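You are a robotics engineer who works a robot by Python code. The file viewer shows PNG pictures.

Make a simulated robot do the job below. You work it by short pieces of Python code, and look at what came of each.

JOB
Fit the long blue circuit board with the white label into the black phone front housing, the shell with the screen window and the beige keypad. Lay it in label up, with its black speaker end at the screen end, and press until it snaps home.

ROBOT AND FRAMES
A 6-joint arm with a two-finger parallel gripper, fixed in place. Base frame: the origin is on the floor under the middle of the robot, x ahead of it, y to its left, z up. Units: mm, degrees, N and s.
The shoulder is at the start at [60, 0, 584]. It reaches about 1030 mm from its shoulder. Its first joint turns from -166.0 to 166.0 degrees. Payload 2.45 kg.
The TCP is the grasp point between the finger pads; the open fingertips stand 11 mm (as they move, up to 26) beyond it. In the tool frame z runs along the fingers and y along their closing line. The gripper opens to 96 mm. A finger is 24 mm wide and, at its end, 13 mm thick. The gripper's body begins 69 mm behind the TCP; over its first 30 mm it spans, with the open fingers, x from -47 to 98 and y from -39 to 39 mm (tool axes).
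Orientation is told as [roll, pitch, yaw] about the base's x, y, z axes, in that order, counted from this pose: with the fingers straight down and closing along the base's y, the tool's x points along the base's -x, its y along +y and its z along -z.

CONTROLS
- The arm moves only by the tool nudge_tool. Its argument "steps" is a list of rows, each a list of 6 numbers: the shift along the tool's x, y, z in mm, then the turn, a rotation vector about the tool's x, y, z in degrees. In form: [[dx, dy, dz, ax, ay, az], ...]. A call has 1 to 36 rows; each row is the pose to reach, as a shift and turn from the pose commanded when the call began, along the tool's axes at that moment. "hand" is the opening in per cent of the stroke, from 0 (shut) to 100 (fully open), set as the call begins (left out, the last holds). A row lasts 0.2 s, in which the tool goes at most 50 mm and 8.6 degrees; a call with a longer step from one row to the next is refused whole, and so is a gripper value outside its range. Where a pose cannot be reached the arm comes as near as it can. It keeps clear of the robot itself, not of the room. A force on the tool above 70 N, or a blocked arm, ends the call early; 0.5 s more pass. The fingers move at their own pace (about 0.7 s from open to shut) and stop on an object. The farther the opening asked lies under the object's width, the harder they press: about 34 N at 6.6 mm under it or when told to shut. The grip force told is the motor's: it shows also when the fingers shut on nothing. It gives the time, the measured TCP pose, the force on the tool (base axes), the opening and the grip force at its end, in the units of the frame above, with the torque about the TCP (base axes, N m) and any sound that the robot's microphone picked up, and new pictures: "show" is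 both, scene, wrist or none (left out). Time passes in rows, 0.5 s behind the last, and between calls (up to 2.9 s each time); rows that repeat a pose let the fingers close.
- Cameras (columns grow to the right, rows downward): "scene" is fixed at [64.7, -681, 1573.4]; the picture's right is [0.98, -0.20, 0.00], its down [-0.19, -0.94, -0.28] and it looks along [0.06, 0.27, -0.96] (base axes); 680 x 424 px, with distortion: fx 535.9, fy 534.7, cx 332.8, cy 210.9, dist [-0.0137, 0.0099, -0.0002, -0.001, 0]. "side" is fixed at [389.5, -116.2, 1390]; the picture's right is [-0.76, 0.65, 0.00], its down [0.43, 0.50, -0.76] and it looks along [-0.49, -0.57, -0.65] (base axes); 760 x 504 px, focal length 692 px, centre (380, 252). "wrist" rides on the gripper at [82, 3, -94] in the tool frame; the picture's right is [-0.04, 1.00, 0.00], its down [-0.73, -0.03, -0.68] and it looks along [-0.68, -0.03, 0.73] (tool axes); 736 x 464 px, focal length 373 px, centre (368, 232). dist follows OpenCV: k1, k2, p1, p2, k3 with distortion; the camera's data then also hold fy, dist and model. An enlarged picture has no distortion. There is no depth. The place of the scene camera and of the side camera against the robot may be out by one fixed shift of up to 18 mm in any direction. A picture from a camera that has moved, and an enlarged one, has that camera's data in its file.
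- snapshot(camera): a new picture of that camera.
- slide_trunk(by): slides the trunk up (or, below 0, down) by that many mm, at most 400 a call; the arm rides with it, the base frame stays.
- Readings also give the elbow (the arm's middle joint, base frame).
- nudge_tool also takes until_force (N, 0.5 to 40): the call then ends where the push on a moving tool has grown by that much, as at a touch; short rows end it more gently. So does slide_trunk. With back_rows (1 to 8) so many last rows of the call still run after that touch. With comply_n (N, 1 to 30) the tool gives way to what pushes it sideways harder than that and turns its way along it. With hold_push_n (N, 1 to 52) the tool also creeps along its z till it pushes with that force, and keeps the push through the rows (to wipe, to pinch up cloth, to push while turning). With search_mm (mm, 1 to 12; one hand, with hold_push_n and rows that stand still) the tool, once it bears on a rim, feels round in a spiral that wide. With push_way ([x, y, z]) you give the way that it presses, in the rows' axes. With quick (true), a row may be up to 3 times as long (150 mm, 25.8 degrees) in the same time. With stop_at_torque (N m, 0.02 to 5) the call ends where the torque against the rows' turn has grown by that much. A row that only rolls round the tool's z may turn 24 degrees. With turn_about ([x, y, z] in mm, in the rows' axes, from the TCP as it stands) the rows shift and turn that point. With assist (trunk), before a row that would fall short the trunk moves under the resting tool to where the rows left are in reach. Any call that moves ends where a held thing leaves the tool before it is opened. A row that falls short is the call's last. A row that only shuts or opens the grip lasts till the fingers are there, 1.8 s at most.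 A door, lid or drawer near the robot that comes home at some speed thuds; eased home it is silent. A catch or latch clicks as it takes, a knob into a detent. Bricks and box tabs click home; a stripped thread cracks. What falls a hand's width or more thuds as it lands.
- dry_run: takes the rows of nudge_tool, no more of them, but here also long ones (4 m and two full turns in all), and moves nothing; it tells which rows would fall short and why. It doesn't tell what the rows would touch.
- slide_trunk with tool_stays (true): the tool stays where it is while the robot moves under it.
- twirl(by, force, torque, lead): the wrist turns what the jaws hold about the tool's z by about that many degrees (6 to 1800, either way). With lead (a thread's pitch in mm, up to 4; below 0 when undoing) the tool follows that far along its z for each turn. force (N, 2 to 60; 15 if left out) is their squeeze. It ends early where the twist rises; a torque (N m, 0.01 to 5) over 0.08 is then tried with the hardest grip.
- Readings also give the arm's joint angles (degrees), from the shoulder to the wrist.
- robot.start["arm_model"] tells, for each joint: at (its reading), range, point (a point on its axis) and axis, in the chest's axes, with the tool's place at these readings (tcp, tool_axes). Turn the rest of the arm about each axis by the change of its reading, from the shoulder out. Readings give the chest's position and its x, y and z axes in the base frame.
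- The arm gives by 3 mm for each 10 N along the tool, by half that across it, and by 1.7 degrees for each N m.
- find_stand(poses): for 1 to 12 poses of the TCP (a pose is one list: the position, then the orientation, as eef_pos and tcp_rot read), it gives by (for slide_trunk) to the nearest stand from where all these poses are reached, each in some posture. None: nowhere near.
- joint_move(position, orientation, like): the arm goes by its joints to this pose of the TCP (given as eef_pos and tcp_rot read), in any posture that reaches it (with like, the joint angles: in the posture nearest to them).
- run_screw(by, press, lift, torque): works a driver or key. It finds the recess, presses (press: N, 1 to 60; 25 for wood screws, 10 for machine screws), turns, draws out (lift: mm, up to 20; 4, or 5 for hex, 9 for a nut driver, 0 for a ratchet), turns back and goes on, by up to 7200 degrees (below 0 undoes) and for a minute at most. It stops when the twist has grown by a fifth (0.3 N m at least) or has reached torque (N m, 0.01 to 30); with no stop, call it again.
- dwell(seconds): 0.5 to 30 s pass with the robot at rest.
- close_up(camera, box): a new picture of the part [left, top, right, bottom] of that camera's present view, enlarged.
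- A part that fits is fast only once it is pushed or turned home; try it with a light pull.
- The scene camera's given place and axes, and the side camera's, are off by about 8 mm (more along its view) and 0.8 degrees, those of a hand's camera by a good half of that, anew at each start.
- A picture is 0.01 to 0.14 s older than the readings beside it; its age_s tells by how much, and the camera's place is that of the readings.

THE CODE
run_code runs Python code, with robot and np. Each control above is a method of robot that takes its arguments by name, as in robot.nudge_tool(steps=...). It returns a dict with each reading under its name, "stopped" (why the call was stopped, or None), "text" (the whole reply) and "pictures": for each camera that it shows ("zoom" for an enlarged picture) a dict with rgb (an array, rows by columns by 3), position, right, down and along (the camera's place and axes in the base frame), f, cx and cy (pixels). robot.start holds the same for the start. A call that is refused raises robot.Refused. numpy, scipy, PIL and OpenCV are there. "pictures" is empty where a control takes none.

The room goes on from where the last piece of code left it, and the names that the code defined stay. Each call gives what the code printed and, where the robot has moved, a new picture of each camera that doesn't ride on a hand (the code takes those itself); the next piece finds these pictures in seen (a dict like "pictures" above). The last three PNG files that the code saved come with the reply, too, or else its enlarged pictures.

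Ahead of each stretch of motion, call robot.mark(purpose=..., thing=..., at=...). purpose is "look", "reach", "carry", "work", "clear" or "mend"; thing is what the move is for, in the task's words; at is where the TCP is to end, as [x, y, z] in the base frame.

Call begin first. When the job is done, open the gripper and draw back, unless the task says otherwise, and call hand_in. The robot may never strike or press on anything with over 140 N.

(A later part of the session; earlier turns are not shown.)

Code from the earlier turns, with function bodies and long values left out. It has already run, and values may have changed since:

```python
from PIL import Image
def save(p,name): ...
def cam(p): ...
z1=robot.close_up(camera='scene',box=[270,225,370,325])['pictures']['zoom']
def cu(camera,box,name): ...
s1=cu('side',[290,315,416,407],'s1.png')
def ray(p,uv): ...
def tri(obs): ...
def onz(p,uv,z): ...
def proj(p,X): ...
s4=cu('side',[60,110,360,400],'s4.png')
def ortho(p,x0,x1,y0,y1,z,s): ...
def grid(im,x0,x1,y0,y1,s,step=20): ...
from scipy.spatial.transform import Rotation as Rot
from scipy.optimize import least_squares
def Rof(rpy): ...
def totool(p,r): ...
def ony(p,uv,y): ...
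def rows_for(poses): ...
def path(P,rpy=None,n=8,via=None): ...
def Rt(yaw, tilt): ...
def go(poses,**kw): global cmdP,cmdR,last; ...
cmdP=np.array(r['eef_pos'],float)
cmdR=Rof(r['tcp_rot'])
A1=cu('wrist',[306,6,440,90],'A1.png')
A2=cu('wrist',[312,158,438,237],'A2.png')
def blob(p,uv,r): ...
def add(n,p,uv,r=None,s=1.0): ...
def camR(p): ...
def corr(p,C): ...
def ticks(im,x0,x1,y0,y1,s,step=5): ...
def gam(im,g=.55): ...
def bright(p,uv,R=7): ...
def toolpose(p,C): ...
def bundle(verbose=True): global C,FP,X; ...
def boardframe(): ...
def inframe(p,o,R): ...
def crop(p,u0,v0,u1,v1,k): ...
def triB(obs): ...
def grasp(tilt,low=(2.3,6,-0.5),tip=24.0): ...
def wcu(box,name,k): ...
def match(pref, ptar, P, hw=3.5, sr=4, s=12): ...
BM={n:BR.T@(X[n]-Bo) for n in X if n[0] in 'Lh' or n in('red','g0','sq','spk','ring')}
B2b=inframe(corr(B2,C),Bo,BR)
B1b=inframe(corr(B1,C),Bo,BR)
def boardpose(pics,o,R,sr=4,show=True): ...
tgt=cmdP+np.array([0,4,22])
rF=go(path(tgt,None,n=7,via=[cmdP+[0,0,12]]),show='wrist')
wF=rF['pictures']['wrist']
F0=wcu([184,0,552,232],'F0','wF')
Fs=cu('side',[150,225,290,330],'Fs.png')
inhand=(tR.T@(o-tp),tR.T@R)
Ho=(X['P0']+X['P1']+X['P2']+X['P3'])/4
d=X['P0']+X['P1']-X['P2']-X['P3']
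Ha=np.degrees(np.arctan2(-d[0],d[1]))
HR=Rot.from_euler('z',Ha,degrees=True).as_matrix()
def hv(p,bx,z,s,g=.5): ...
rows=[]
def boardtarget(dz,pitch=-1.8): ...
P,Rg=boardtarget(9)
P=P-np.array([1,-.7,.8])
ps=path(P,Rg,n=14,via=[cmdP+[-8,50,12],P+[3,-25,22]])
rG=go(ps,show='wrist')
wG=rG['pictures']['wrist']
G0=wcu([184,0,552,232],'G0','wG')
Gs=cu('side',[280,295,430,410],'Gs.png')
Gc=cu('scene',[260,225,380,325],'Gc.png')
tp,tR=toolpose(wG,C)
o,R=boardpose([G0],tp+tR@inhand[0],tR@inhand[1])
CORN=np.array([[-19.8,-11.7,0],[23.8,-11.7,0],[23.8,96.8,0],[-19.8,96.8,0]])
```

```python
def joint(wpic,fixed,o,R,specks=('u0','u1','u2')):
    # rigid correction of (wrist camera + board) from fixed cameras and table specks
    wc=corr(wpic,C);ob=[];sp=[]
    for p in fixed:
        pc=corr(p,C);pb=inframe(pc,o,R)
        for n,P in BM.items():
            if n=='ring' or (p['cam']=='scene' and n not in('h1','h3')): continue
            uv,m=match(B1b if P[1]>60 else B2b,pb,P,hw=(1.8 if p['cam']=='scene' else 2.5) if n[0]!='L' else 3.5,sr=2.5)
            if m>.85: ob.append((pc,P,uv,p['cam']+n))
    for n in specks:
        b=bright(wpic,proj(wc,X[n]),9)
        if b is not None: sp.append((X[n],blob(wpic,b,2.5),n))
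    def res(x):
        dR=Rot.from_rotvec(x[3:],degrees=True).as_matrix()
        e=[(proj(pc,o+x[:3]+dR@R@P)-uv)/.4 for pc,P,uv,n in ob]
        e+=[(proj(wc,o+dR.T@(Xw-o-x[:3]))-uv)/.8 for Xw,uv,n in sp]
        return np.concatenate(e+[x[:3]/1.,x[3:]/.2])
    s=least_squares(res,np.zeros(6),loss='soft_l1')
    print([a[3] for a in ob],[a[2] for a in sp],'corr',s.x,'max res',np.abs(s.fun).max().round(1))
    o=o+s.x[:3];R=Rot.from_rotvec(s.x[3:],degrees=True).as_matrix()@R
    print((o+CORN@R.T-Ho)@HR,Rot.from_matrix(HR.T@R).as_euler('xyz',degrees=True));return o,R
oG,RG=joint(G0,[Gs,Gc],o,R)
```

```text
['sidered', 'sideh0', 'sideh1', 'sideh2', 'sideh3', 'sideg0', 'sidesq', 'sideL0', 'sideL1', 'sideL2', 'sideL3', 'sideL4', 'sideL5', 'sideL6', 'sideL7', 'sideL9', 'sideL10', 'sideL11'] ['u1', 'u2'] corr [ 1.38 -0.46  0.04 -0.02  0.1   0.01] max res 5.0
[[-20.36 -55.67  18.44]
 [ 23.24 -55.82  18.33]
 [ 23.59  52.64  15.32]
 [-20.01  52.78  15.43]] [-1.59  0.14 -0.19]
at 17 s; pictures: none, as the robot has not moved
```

```python
def shift_to(o,R,dz,pitch=-1.7):
    Rb=HR@Rot.from_euler('x',pitch,degrees=True).as_matrix()
    ob=Ho+HR@np.array([0,-45+6.7,9.3+dz])-Rb@np.array([2.0,6.7,0])
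    tR0=R@inhand[1].T;tp0=o-tR0@inhand[0];tR1=Rb@inhand[1].T;tp1=ob-tR1@inhand[0]
    print('shift',tp1-tp0,Rot.from_matrix(Rb@R.T).as_rotvec(degrees=True))
    return cmdP+tp1-tp0,Rb@R.T@cmdR
def check(r,k):
    w=r['pictures']['wrist'];w['cam']='w'+k
    a=wcu([184,0,552,232],k+'0','w'+k)
    b=cu('side',[280,295,430,410],k+'s.png');b['cam']='side'
    c=cu('scene',[265,262,378,333],k+'c.png');c['cam']='scene'
    tp,tR=toolpose(w,C)
    o,R=boardpose([a],tp+tR@inhand[0],tR@inhand[1])
    print('slip',tR.T@(o-tp)-inhand[0],Rot.from_matrix(tR.T@R@inhand[1].T).as_rotvec(degrees=True))
    return joint(a,[b,c],o,R)+(a,b,c)
P,Rg=shift_to(oG,RG,5)
rH=go(path(P,Rg,n=4,via=[np.r_[P[:2],cmdP[2]-1]]),show='wrist')
oH,RH,*_=check(rH,'H')
```

```text
shift [-1.55 -0.89 -3.57] [-0.11 -0.14  0.19]
time_s: 18.1
eef_pos: [79.4, -579.0, 800.3]
tcp_rot: [0.1, -18.1, -90.0]
ft_force: [0.2, 0.2, -0.4]
ft_torque: [-0.02, -0.04, 0.03]
grip_width: 43.7
grasp_force: 33.5
joint angles: [87.9, 11.7, 0.0, 84.5, -0.6, 65.8, 2.3]
elbow: [65.0, -123.5, 1014.0]
joints allow a turn about the tool's z of: [170.0, -170.0]
trunk travel left (down, up): [-149.0, 1.0]
chest position: [-1.0, 0.1, 614.1]
chest axes: [[1.0, 0.0, 0.0], [0.0, 1.0, 0.0002], [0.0, -0.0002, 1.0]]
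H0.png (464, 736, 3) 746.4 368.0 464.0
Hs.png (504, 760, 3) 3034.4 489.6 -188.5
Hc.png (423, 680, 3) 3184.8 406.8 -304.5
board [  77.98 -580.77  773.12] [-1.63  0.05  0.39] 17 rms 0.09
slip [-0.01  0.01  0.  ] [-0.01  0.   -0.01]
['sidered', 'sideh0', 'sideh1', 'sideh2', 'sideh3', 'sideg0', 'sidesq', 'sideL0', 'sideL1', 'sideL2', 'sideL3', 'sideL4', 'sideL5', 'sideL6', 'sideL7', 'sideL9', 'sideL10', 'sideL11'] ['u2'] corr [ 0.2   0.12  0.92  0.05 -0.   -0.04] max res 1.0
[[-21.93 -57.24  15.38]
 [ 21.67 -56.94  15.35]
 [ 20.93  51.52  12.35]
 [-22.67  51.22  12.38]] [-1.58  0.04  0.39]
at 18 s; pictures: scene, side, H0.png, Hs.png, Hc.png
```

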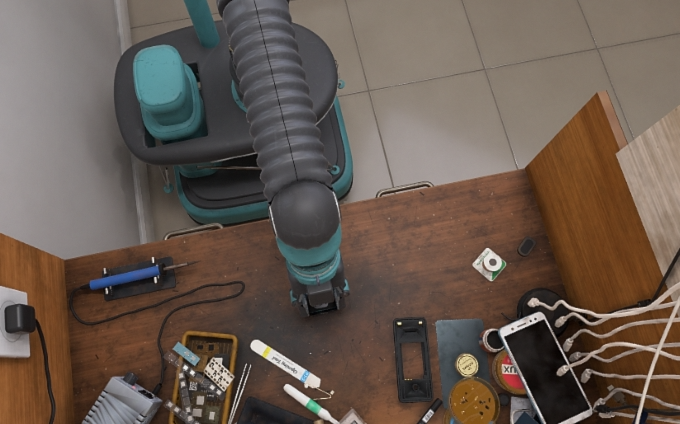

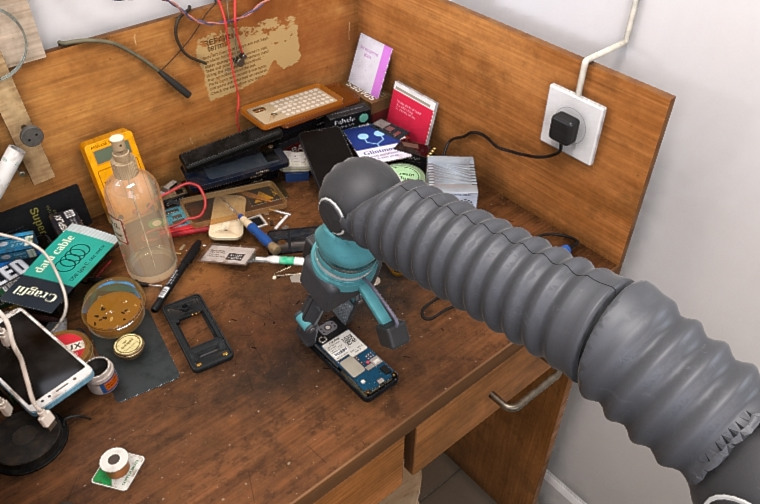

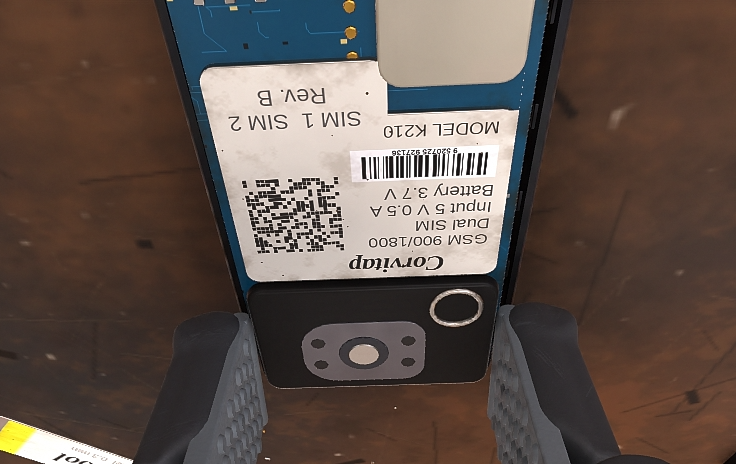

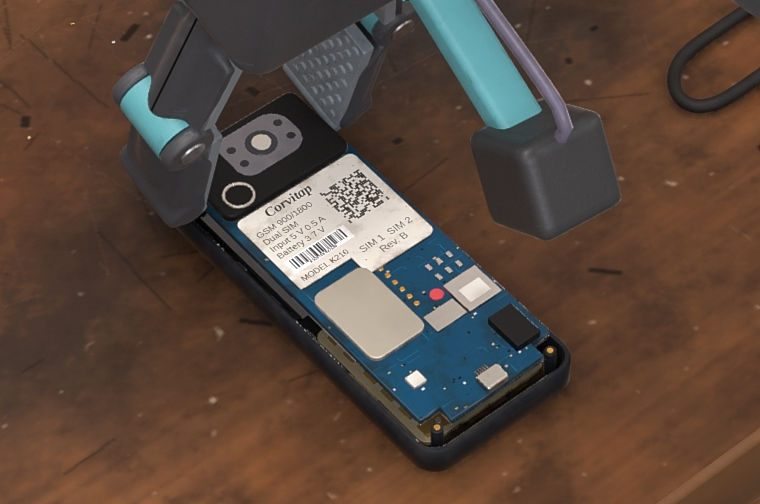

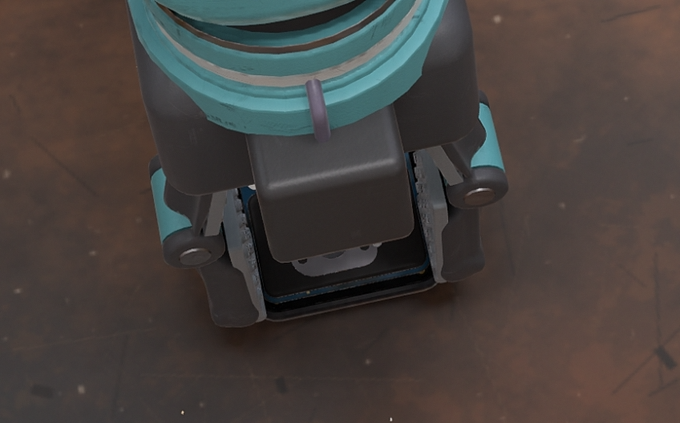

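```python
P=cmdP+np.array([0.15,0.5,-5.9]);Rg=Rot.from_euler('z',-0.18,degrees=True).as_matrix()@cmdR
rI=go(path(P,Rg,n=5,via=[np.r_[P[:2],cmdP[2]-2]]),until_force=3,show='wrist')
oI,RI,*_=check(rI,'I')
```

```text
time_s: 20.0
eef_pos: [77.6, -577.3, 795.9]
tcp_rot: [0.4, -18.1, -90.1]
ft_force: [0.5, 0.0, 0.4]
ft_torque: [0.0, 0.02, 0.0]
grip_width: 43.7
grasp_force: 34.0
joint angles: [88.1, 11.5, 0.0, 85.4, -0.2, 64.8, 2.0]
elbow: [62.4, -121.8, 1010.4]
joints allow a turn about the tool's z of: [170.0, -170.0]
trunk travel left (down, up): [-149.0, 1.0]
chest position: [-1.0, 0.1, 614.1]
chest axes: [[1.0, 0.0001, 0.0], [-0.0001, 1.0, 0.0001], [0.0, -0.0001, 1.0]]
stopped in row 5: the force on the tool changed by as much as was asked; the commanded pose now lies on the row's line, as far along as the tool got
I0.png (464, 736, 3) 746.4 368.0 464.0
Is.png (504, 760, 3) 3034.4 489.6 -188.5
Ic.png (423, 680, 3) 3184.8 406.8 -304.5
board [  76.04 -580.47  770.52] [-1.71 -0.26  0.38] 17 rms 0.09
slip [-0.01  0.01  0.  ] [-0.01 -0.01 -0.  ]
['sidered', 'sideh0', 'sideh1', 'sideh2', 'sideh3', 'sideg0', 'sidesq', 'sideL0', 'sideL1', 'sideL2', 'sideL3', 'sideL4', 'sideL5', 'sideL6', 'sideL7', 'sideL9', 'sideL10', 'sideL11'] ['u2'] corr [ 1.25  0.18 -1.   -0.06  0.01 -0.07] max res 1.2
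[[-22.83 -56.87  10.8 ]
 [ 20.77 -56.6   10.99]
 [ 20.12  51.84   7.64]
 [-23.47  51.58   7.45]] [-1.77 -0.25  0.35]
at 20 s; pictures: scene, side, I0.png, Is.png, Ic.png
```

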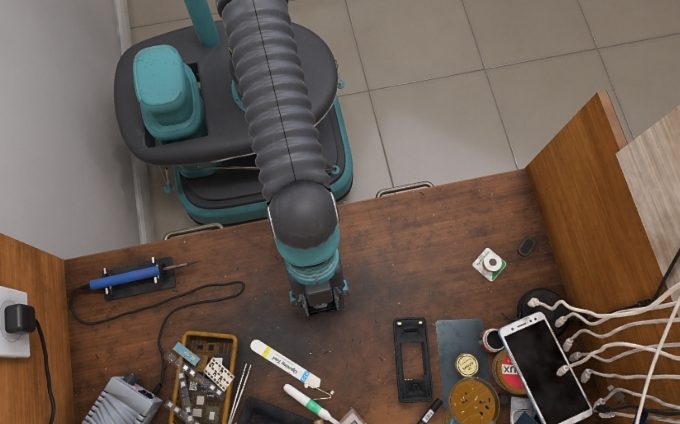

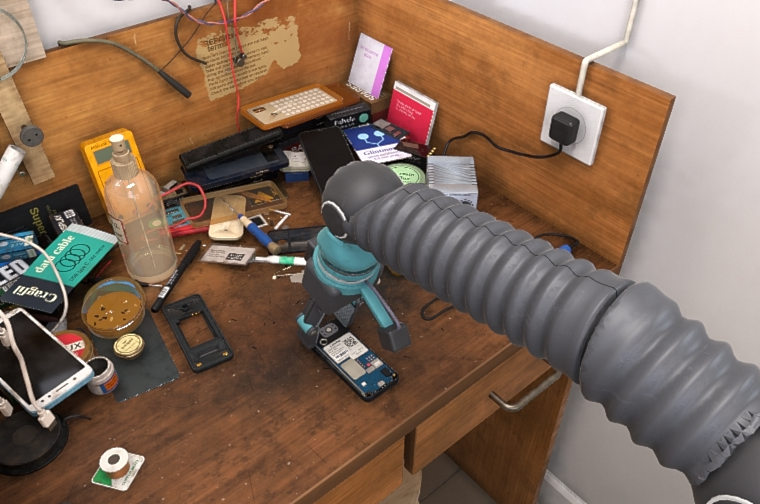

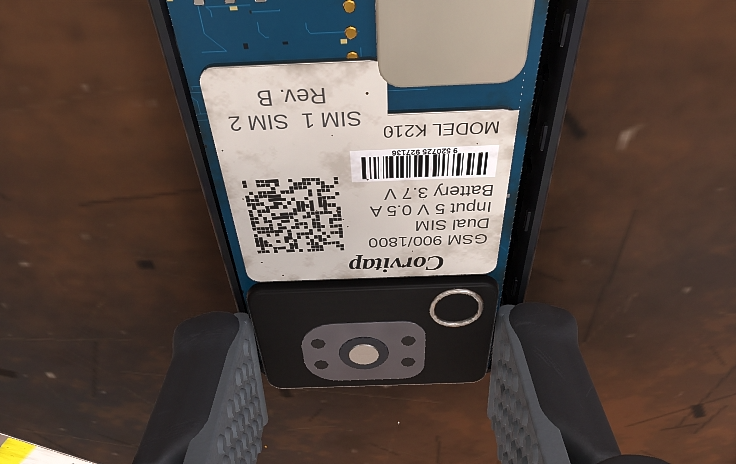

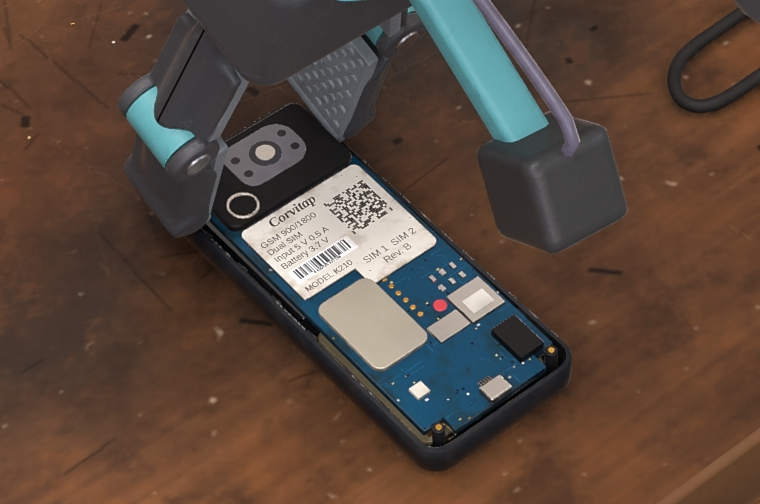

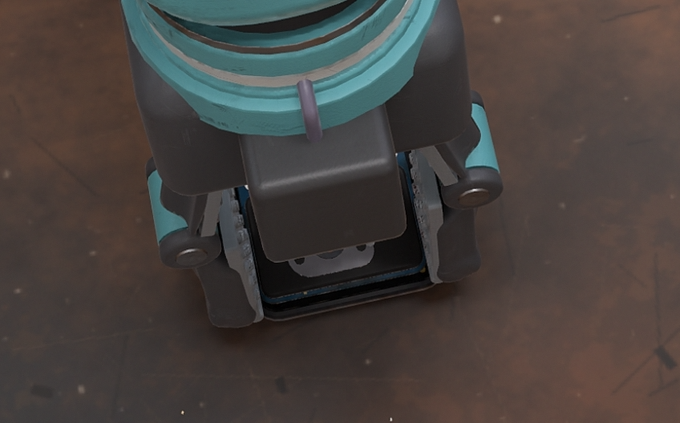

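```python
P=cmdP+np.array([0.8,0.1,-0.2])
robot.mark(purpose='carry',thing='blue circuit board',at=list(map(float,P)))
rJ=go([(P,cmdR)],show='wrist')
oJ,RJ,*_=check(rJ,'J')
cs=(oJ+CORN@RJ.T-Ho)@HR
if abs(cs[:2,0].mean())<1.0 and -58<cs[0,1]<-55:
    robot.mark(purpose='clear',thing='blue circuit board',at=list(map(float,P)))
    rK=go([(cmdP,cmdR)],hand=53,show='wrist')
    wK=rK['pictures']['wrist'];wK['cam']='wK'
    K0=wcu([184,0,552,232],'K0','wK');Ks=cu('side',[280,295,430,410],'Ks.png');Ks['cam']='side'
    Kc=cu('scene',[265,262,378,333],'Kc.png');Kc['cam']='scene'
```

```text
time_s: 20.5
eef_pos: [79.4, -578.3, 796.0]
tcp_rot: [0.4, -18.1, -90.1]
ft_force: [-0.6, 0.3, 0.9]
ft_torque: [0.03, 0.04, 0.03]
grip_width: 43.7
grasp_force: 34.4
joint angles: [88.0, 11.5, 0.0, 85.3, -0.3, 64.9, 2.1]
elbow: [62.4, -121.8, 1010.4]
joints allow a turn about the tool's z of: [170.0, -170.0]
trunk travel left (down, up): [-149.0, 1.0]
chest position: [-1.0, 0.1, 614.1]
chest axes: [[1.0, 0.0, 0.0], [0.0, 1.0, 0.0001], [0.0, -0.0001, 1.0]]
J0.png (464, 736, 3) 746.4 368.0 464.0
Js.png (504, 760, 3) 3034.4 489.6 -188.5
Jc.png (423, 680, 3) 3184.8 406.8 -304.5
board [  77.67 -581.39  770.17] [-1.79 -0.26  0.35] 17 rms 0.09
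slip [-0.02  0.01  0.  ] [-0.02 -0.01 -0.  ]
['sidered', 'sideh0', 'sideh1', 'sideh2', 'sideh3', 'sideg0', 'sidesq', 'sideL0', 'sideL1', 'sideL2', 'sideL3', 'sideL4', 'sideL5', 'sideL6', 'sideL7', 'sideL9', 'sideL10', 'sideL11'] ['u2'] corr [ 0.15  0.93 -0.48 -0.    0.02 -0.04] max res 1.0
[[-22.29 -57.03  10.97]
 [ 21.31 -56.76  11.16]
 [ 20.65  51.68   7.76]
 [-22.95  51.41   7.58]] [-1.79 -0.24  0.36]
time_s: 21.4
eef_pos: [80.0, -576.5, 795.6]
tcp_rot: [0.4, -18.1, -90.1]
ft_force: [0.3, 0.5, 0.4]
mean force: [0.08, -0.1, 1.03]
ft_torque: [0.03, 0.02, 0.0]
grip_width: 50.7
grasp_force: 0.0
joint angles: [88.0, 11.6, 0.0, 85.5, -0.3, 64.8, 2.1]
elbow: [62.2, -118.2, 1012.3]
joints allow a turn about the tool's z of: [170.0, -170.0]
trunk travel left (down, up): [-149.0, 1.0]
chest position: [-1.0, 0.1, 614.1]
chest axes: [[1.0, 0.0, 0.0], [0.0, 1.0, 0.0001], [0.0, -0.0001, 1.0]]
K0.png (464, 736, 3) 746.4 368.0 464.0
Ks.png (504, 760, 3) 3034.4 489.6 -188.5
Kc.png (423, 680, 3) 3184.8 406.8 -304.5
at 21 s; pictures: scene, side, K0.png, Ks.png, Kc.png
```

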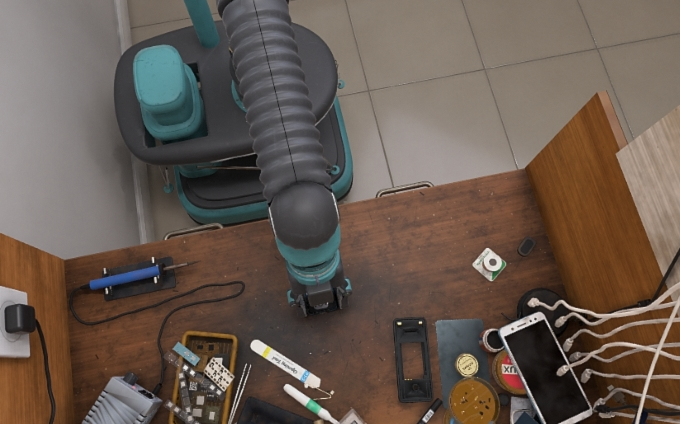

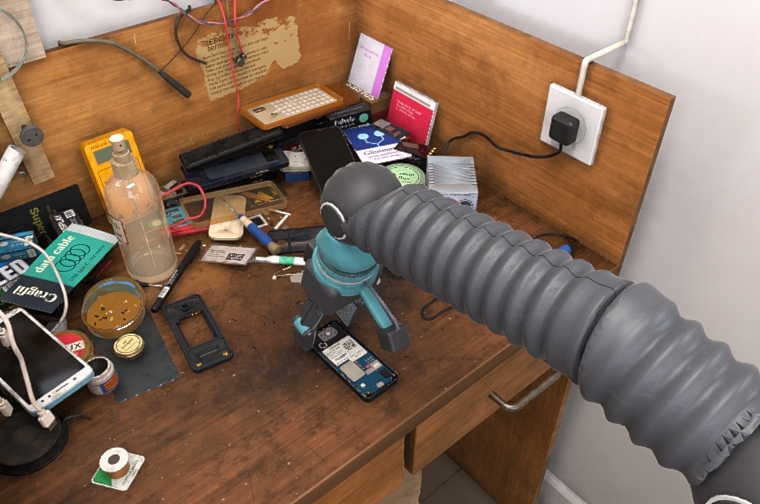

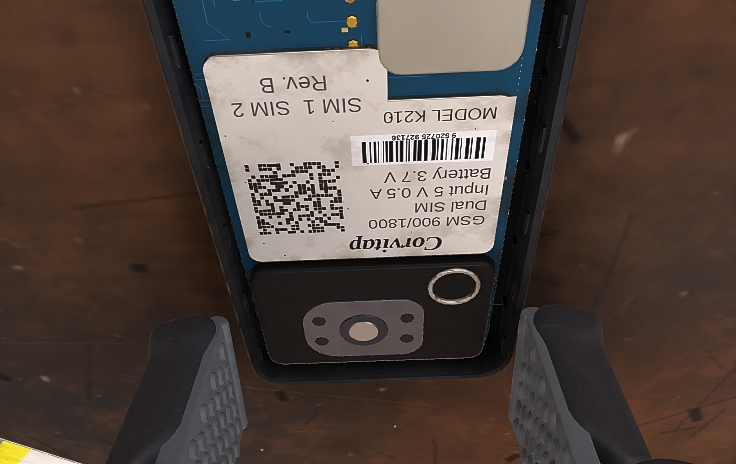

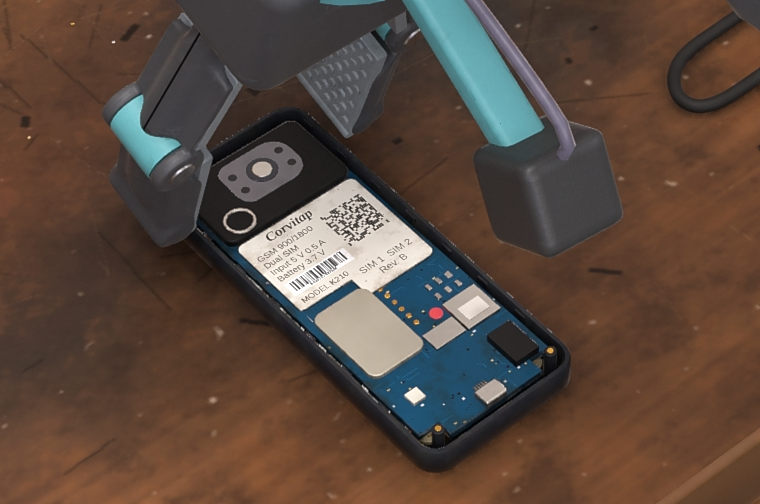

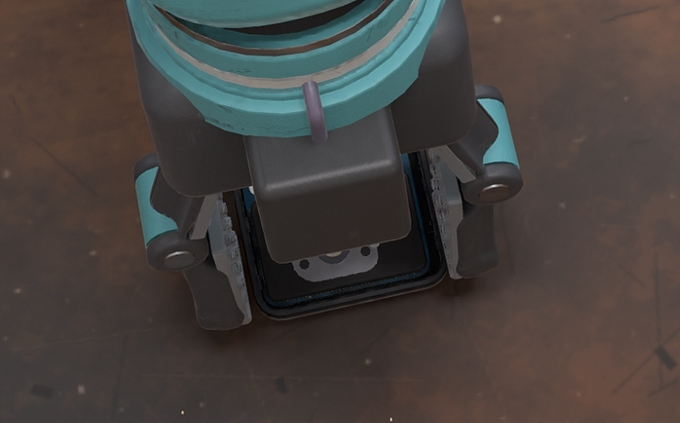

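```python
o,R=boardpose([K0],Ho+HR@np.array([-2,-45,6.3]),HR)
oK,RK=joint(K0,[Ks,Kc],o,R)
print(blob(Ks,np.array([550.5,351]),3.2),blob(Ks,np.array([438,428.5]),3.2),blob(Gs,np.array([550,350]),3.2),blob(Gs,np.array([437,427.5]),3.2))
```

```text
board [  76.55 -580.53  764.31] [ 1.28 -0.02  0.17] 17 rms 0.08
['sidered', 'sideh0', 'sideh1', 'sideh2', 'sideh3', 'sideg0', 'sidesq', 'sideL0', 'sideL1', 'sideL2', 'sideL3', 'sideL4', 'sideL5', 'sideL6', 'sideL7', 'sideL9', 'sideL10', 'sideL11', 'sceneh1', 'sceneh3'] ['u2'] corr [ 1.66 -0.21 -1.38  0.05  0.03  0.03] max res 1.7
[[-21.92 -57.28   3.65]
 [ 21.68 -57.1    3.65]
 [ 21.22  51.37   6.17]
 [-22.38  51.19   6.17]] [1.33 0.   0.24]
[550.26 350.57] [438.09 428.31] [550.16 350.34] [437.4 427.7]
at 21 s; pictures: none, as the robot has not moved
```

```python
P=Ho+HR@np.array([0,8,12.5+26])
robot.mark(purpose='reach',thing='blue circuit board',at=list(map(float,P)))
ps=path(P,Rt(-90,0),n=8,via=[cmdP+[0,12,10],P+[0,-5,12]])
lift=[7,9,8,6,4,2,0.7,0]
ps=[(p+[0,0,l],R_) for (p,R_),l in zip(ps,lift)]
print(np.array([p+R_@[12,0,26]-Ho for p,R_ in ps]))
rL=go(ps,hand=0,show='wrist')
def look(r,k):
    w=r['pictures']['wrist'] if 'wrist' in r['pictures'] else None
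    a=wcu([184,0,552,232],k+'0','w'+k)
    b=cu('side',[280,295,430,410],k+'s.png');b['cam']='side'
    c=cu('scene',[265,262,378,333],k+'c.png');c['cam']='scene'
    return a,b,c
L0,Ls,Lc=look(rL,'L')
```

```text
[[ -1.82 -36.58  16.56]
 [ -1.72 -30.26  21.65]
 [ -1.41 -19.67  24.06]
 [ -0.91  -6.59  24.29]
 [ -0.42   5.75  22.38]
 [ -0.1   14.5   18.44]
 [  0.    18.85  14.5 ]
 [  0.01  20.    12.5 ]]
time_s: 23.3
eef_pos: [81.9, -527.6, 797.2]
tcp_rot: [-0.2, -0.4, -89.9]
ft_force: [-0.1, 0.4, -0.9]
ft_torque: [-0.01, -0.02, -0.01]
grip_width: 0.0
grasp_force: 26.4
joint angles: [87.6, 14.1, 0.0, 80.1, -0.1, 85.4, 2.4]
elbow: [66.7, -139.5, 1010.0]
joints allow a turn about the tool's z of: [170.0, -170.0]
trunk travel left (down, up): [-149.0, 1.0]
chest position: [-1.0, 0.1, 614.1]
chest axes: [[1.0, 0.0, 0.0], [0.0, 1.0, 0.0002], [0.0, -0.0002, 1.0]]
L0.png (464, 736, 3) 746.4 368.0 464.0
Ls.png (504, 760, 3) 3034.4 489.6 -188.5
Lc.png (423, 680, 3) 3184.8 406.8 -304.5
at 23 s; pictures: scene, side, L0.png, Ls.png, Lc.png
```

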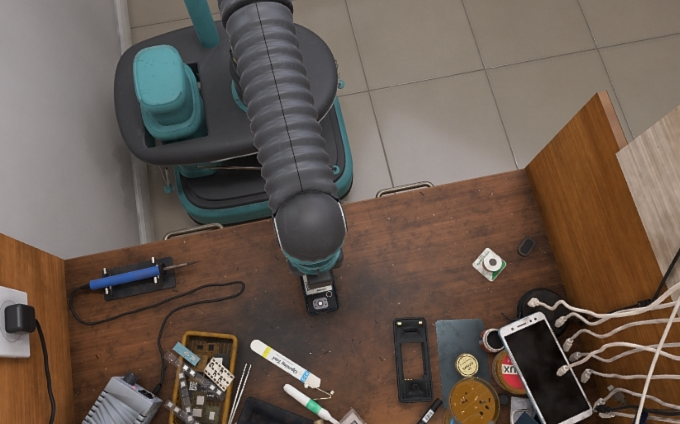

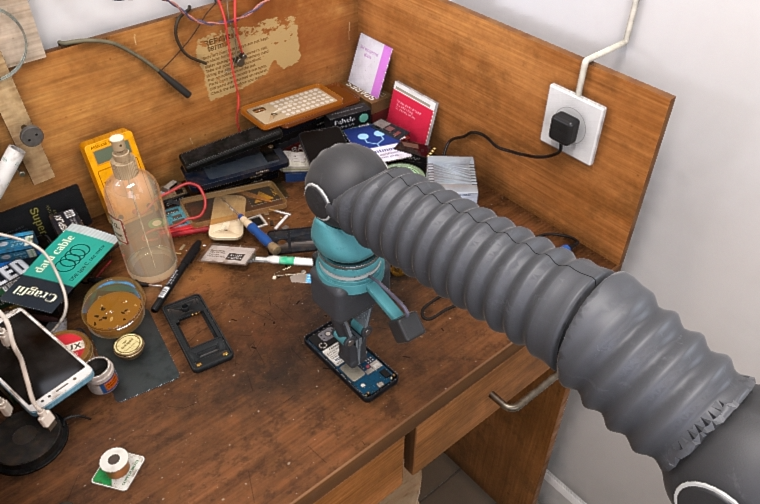

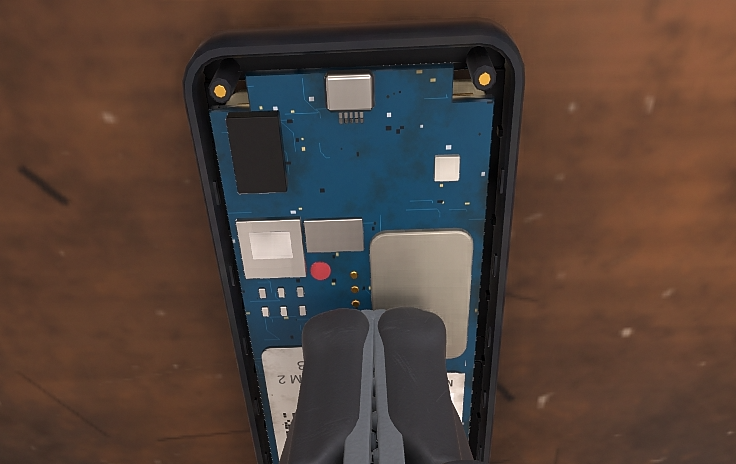

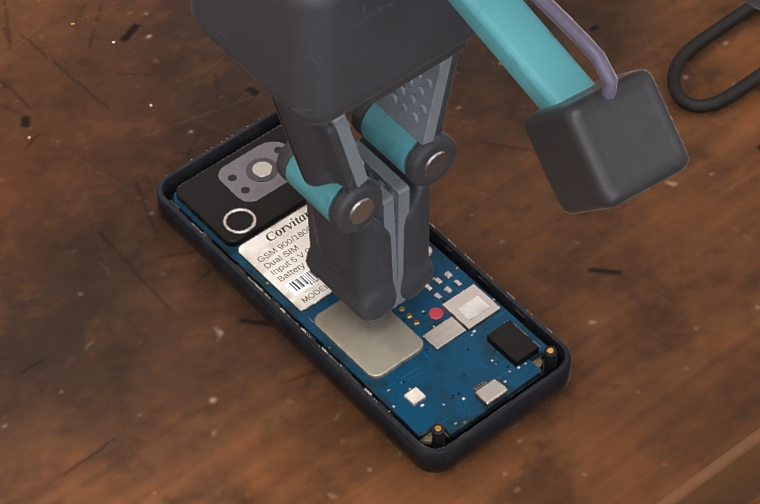

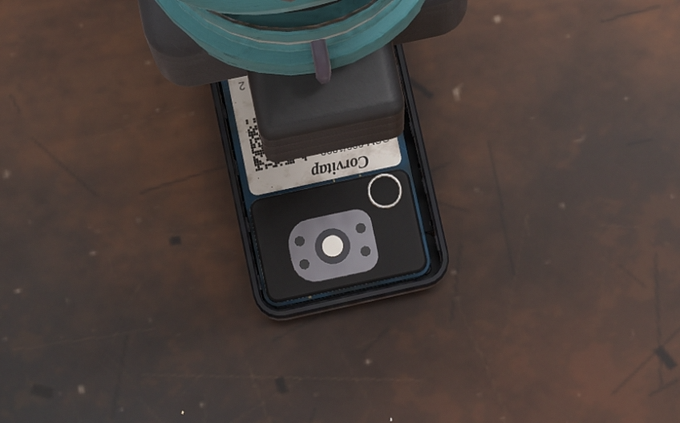

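```python
hoverP=cmdP.copy()
robot.mark(purpose='work',thing='blue circuit board',at=list(map(float,cmdP+[-1,0,-6])))
zs=[2,4,5.2,6.4,7.6,8.8,10,11.2,12.4,13.6,14.8,16]
rM=go([(cmdP+[-min(1,z/4),0,-z],cmdR) for z in zs],until_force=25,show='wrist')
M0,Ms,Mc=look(rM,'M')
```

```text
time_s: 25.9
eef_pos: [79.7, -527.1, 790.9]
tcp_rot: [0.0, -0.8, -90.0]
ft_force: [-2.1, 0.0, 22.3]
ft_torque: [0.13, 0.04, -0.02]
grip_width: 0.0
grasp_force: 28.0
joint angles: [87.7, 14.0, 0.0, 81.3, -0.1, 84.0, 2.3]
elbow: [66.4, -137.7, 1007.8]
joints allow a turn about the tool's z of: [170.0, -170.0]
trunk travel left (down, up): [-149.0, 1.0]
chest position: [-1.1, 0.6, 614.3]
chest axes: [[1.0, -0.0001, 0.0003], [0.0001, 1.0, -0.0008], [-0.0003, 0.0008, 1.0]]
heard: snap
M0.png (464, 736, 3) 746.4 368.0 464.0
Ms.png (504, 760, 3) 3034.4 489.6 -188.5
Mc.png (423, 680, 3) 3184.8 406.8 -304.5
at 26 s; pictures: scene, side, M0.png, Ms.png, Mc.png
```

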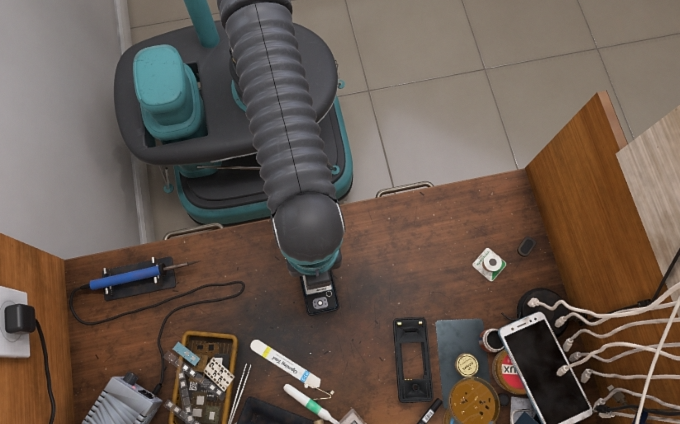

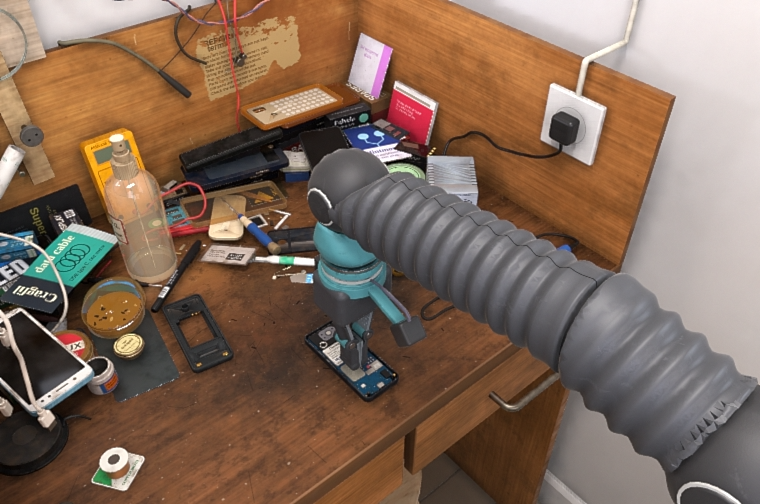

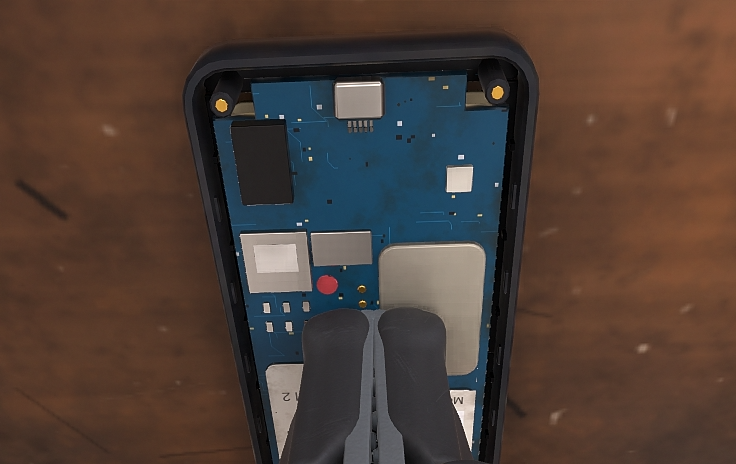

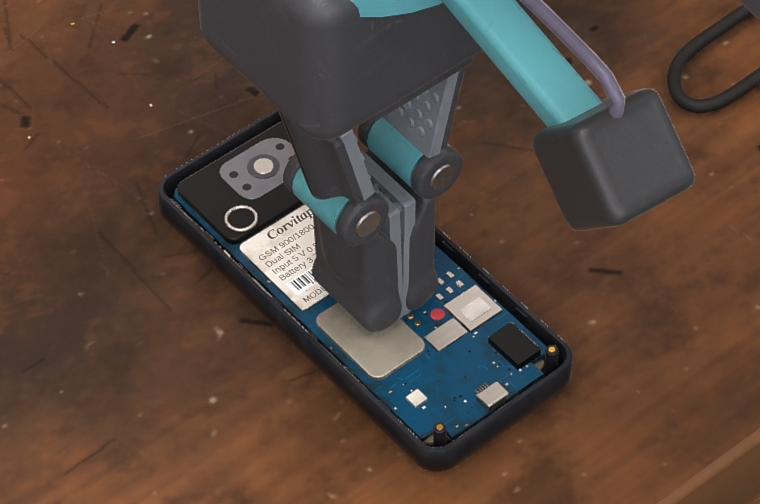

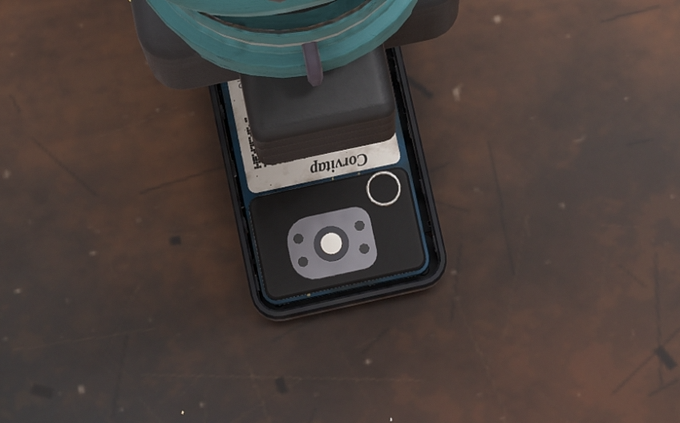

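```python
def fixedpose(pics,o,R):
    o,R=boardpose(pics,o,R,sr=2.5);print((o+CORN@R.T-Ho)@HR);return o,R
print('before');fixedpose([Ls,Lc],oK,RK)
print('pressed');oM,RM=fixedpose([Ms,Mc],Ho+HR@np.array([-2.5,-45,5]),HR)
robot.mark(purpose='clear',thing='blue circuit board',at=[80,-515,860])
r=go(path(cmdP+[0,0,24],None,n=4))
rN=go(path((79,-515,860),None,n=5),hand=100,show='wrist')
N0,Ns,Nc=look(rN,'N')
print('free');oN,RN=fixedpose([Ns,Nc],oM,RM)
```

```text
before
board [  78.19 -580.7   762.84] [ 1.27 -0.39  0.17] 13 rms 0.21
[[-21.95 -57.23   3.45]
 [ 21.65 -57.07   3.75]
 [ 21.24  51.4    6.16]
 [-22.36  51.24   5.86]]
pressed
board [  77.99 -580.26  764.49] [-0.01 -0.08  0.1 ] 11 rms 0.15
[[-22.16 -56.77   5.47]
 [ 21.44 -56.66   5.52]
 [ 21.17  51.84   5.5 ]
 [-22.43  51.73   5.45]]
time_s: 27.2
eef_pos: [79.7, -526.8, 805.0]
tcp_rot: [-0.1, -0.5, -89.9]
ft_force: [0.4, 0.2, 0.3]
ft_torque: [0.01, -0.01, -0.02]
grip_width: 0.0
grasp_force: 26.0
joint angles: [87.7, 14.2, 0.0, 78.8, -0.1, 86.6, 2.3]
elbow: [67.7, -140.3, 1005.1]
joints allow a turn about the tool's z of: [170.0, -170.0]
trunk travel left (down, up): [-149.0, 1.0]
chest position: [-1.0, 0.1, 614.1]
chest axes: [[1.0, 0.0001, 0.0], [-0.0001, 1.0, 0.0001], [0.0, -0.0001, 1.0]]
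time_s: 28.5
eef_pos: [81.6, -516.1, 859.9]
tcp_rot: [0.0, -0.4, -89.9]
ft_force: [0.1, -0.1, 0.1]
ft_torque: [-0.01, -0.03, -0.04]
grip_width: 95.9
grasp_force: 0.0
joint angles: [87.6, 13.4, 0.0, 71.5, -0.1, 94.7, 2.4]
elbow: [64.3, -133.4, 1006.6]
joints allow a turn about the tool's z of: [170.0, -170.0]
trunk travel left (down, up): [-149.0, 1.0]
chest position: [-1.0, 0.1, 614.1]
chest axes: [[1.0, 0.0, 0.0], [0.0, 1.0, 0.0001], [0.0, -0.0001, 1.0]]
N0.png (464, 736, 3) 746.4 368.0 464.0
Ns.png (504, 760, 3) 3034.4 489.6 -188.5
Nc.png (423, 680, 3) 3184.8 406.8 -304.5
free
board [  78.42 -579.94  764.76] [ 0.01 -0.05  0.18] 32 rms 0.15
[[-21.72 -56.48   5.74]
 [ 21.88 -56.31   5.78]
 [ 21.47  52.19   5.79]
 [-22.13  52.02   5.75]]
at 29 s; pictures: scene, side, N0.png, Ns.png, Nc.png
```

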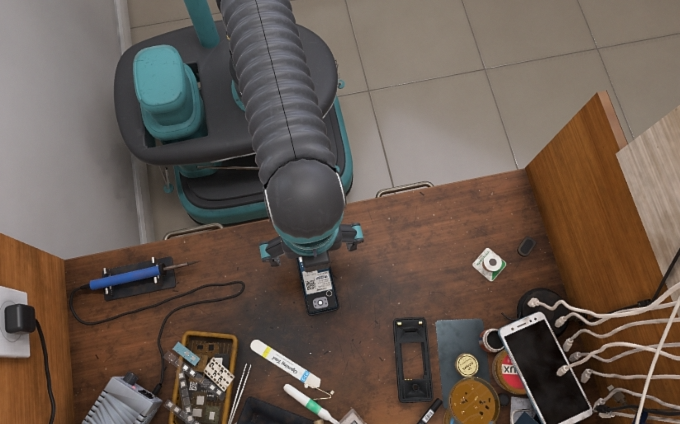

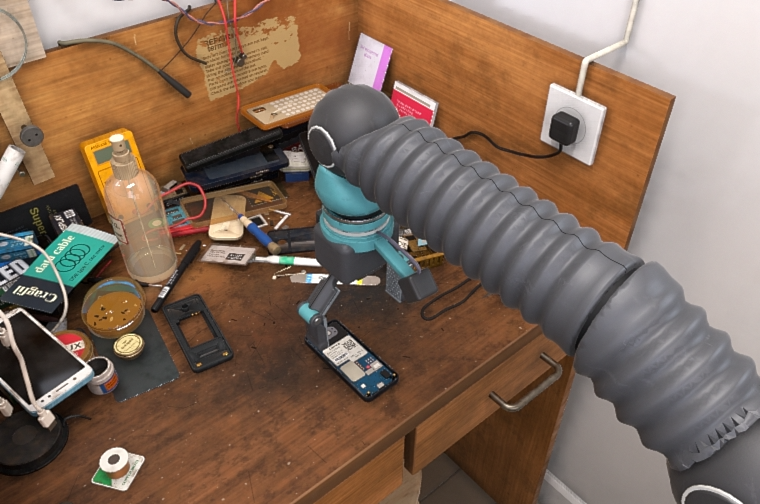

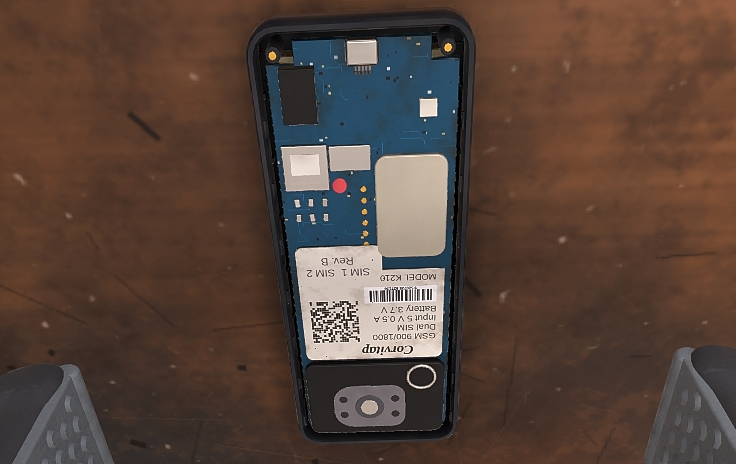

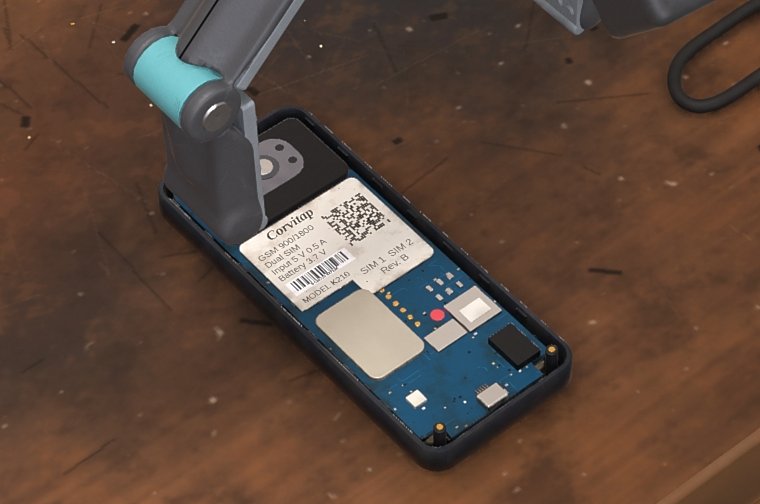

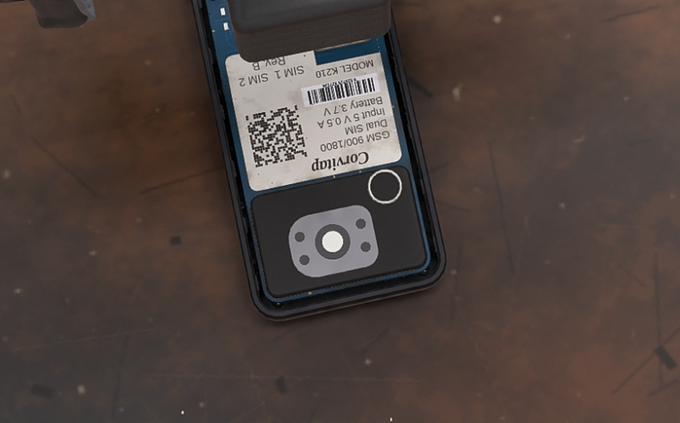

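```python
e4=cu('side',[60,110,360,400],'tmp.png')
Image.fromarray(np.hstack([crop(s4,230,170,600,470,2)['rgb'],crop(e4,230,170,600,470,2)['rgb']])).save('cmp.png')
```

```text
tmp.png (504, 760, 3) 1203.3 660.4 246.8
at 29 s; pictures: tmp.png, cmp.png
```

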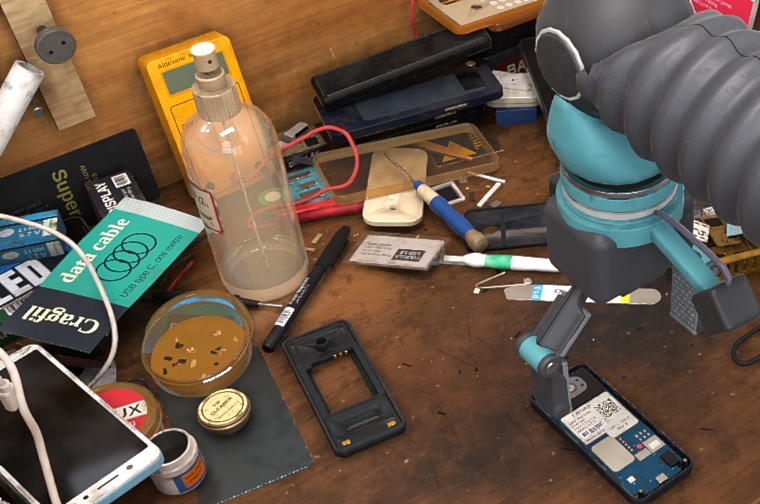

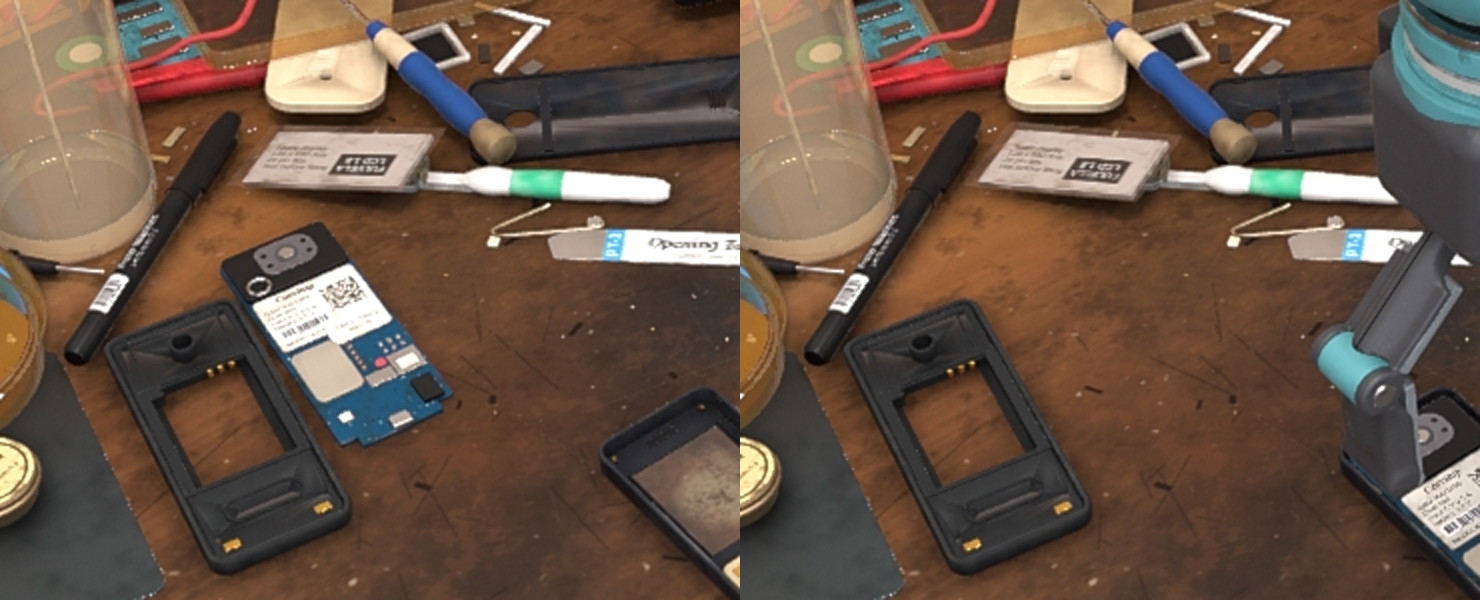

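Request:
hand_in()

```text
Handed in.
```

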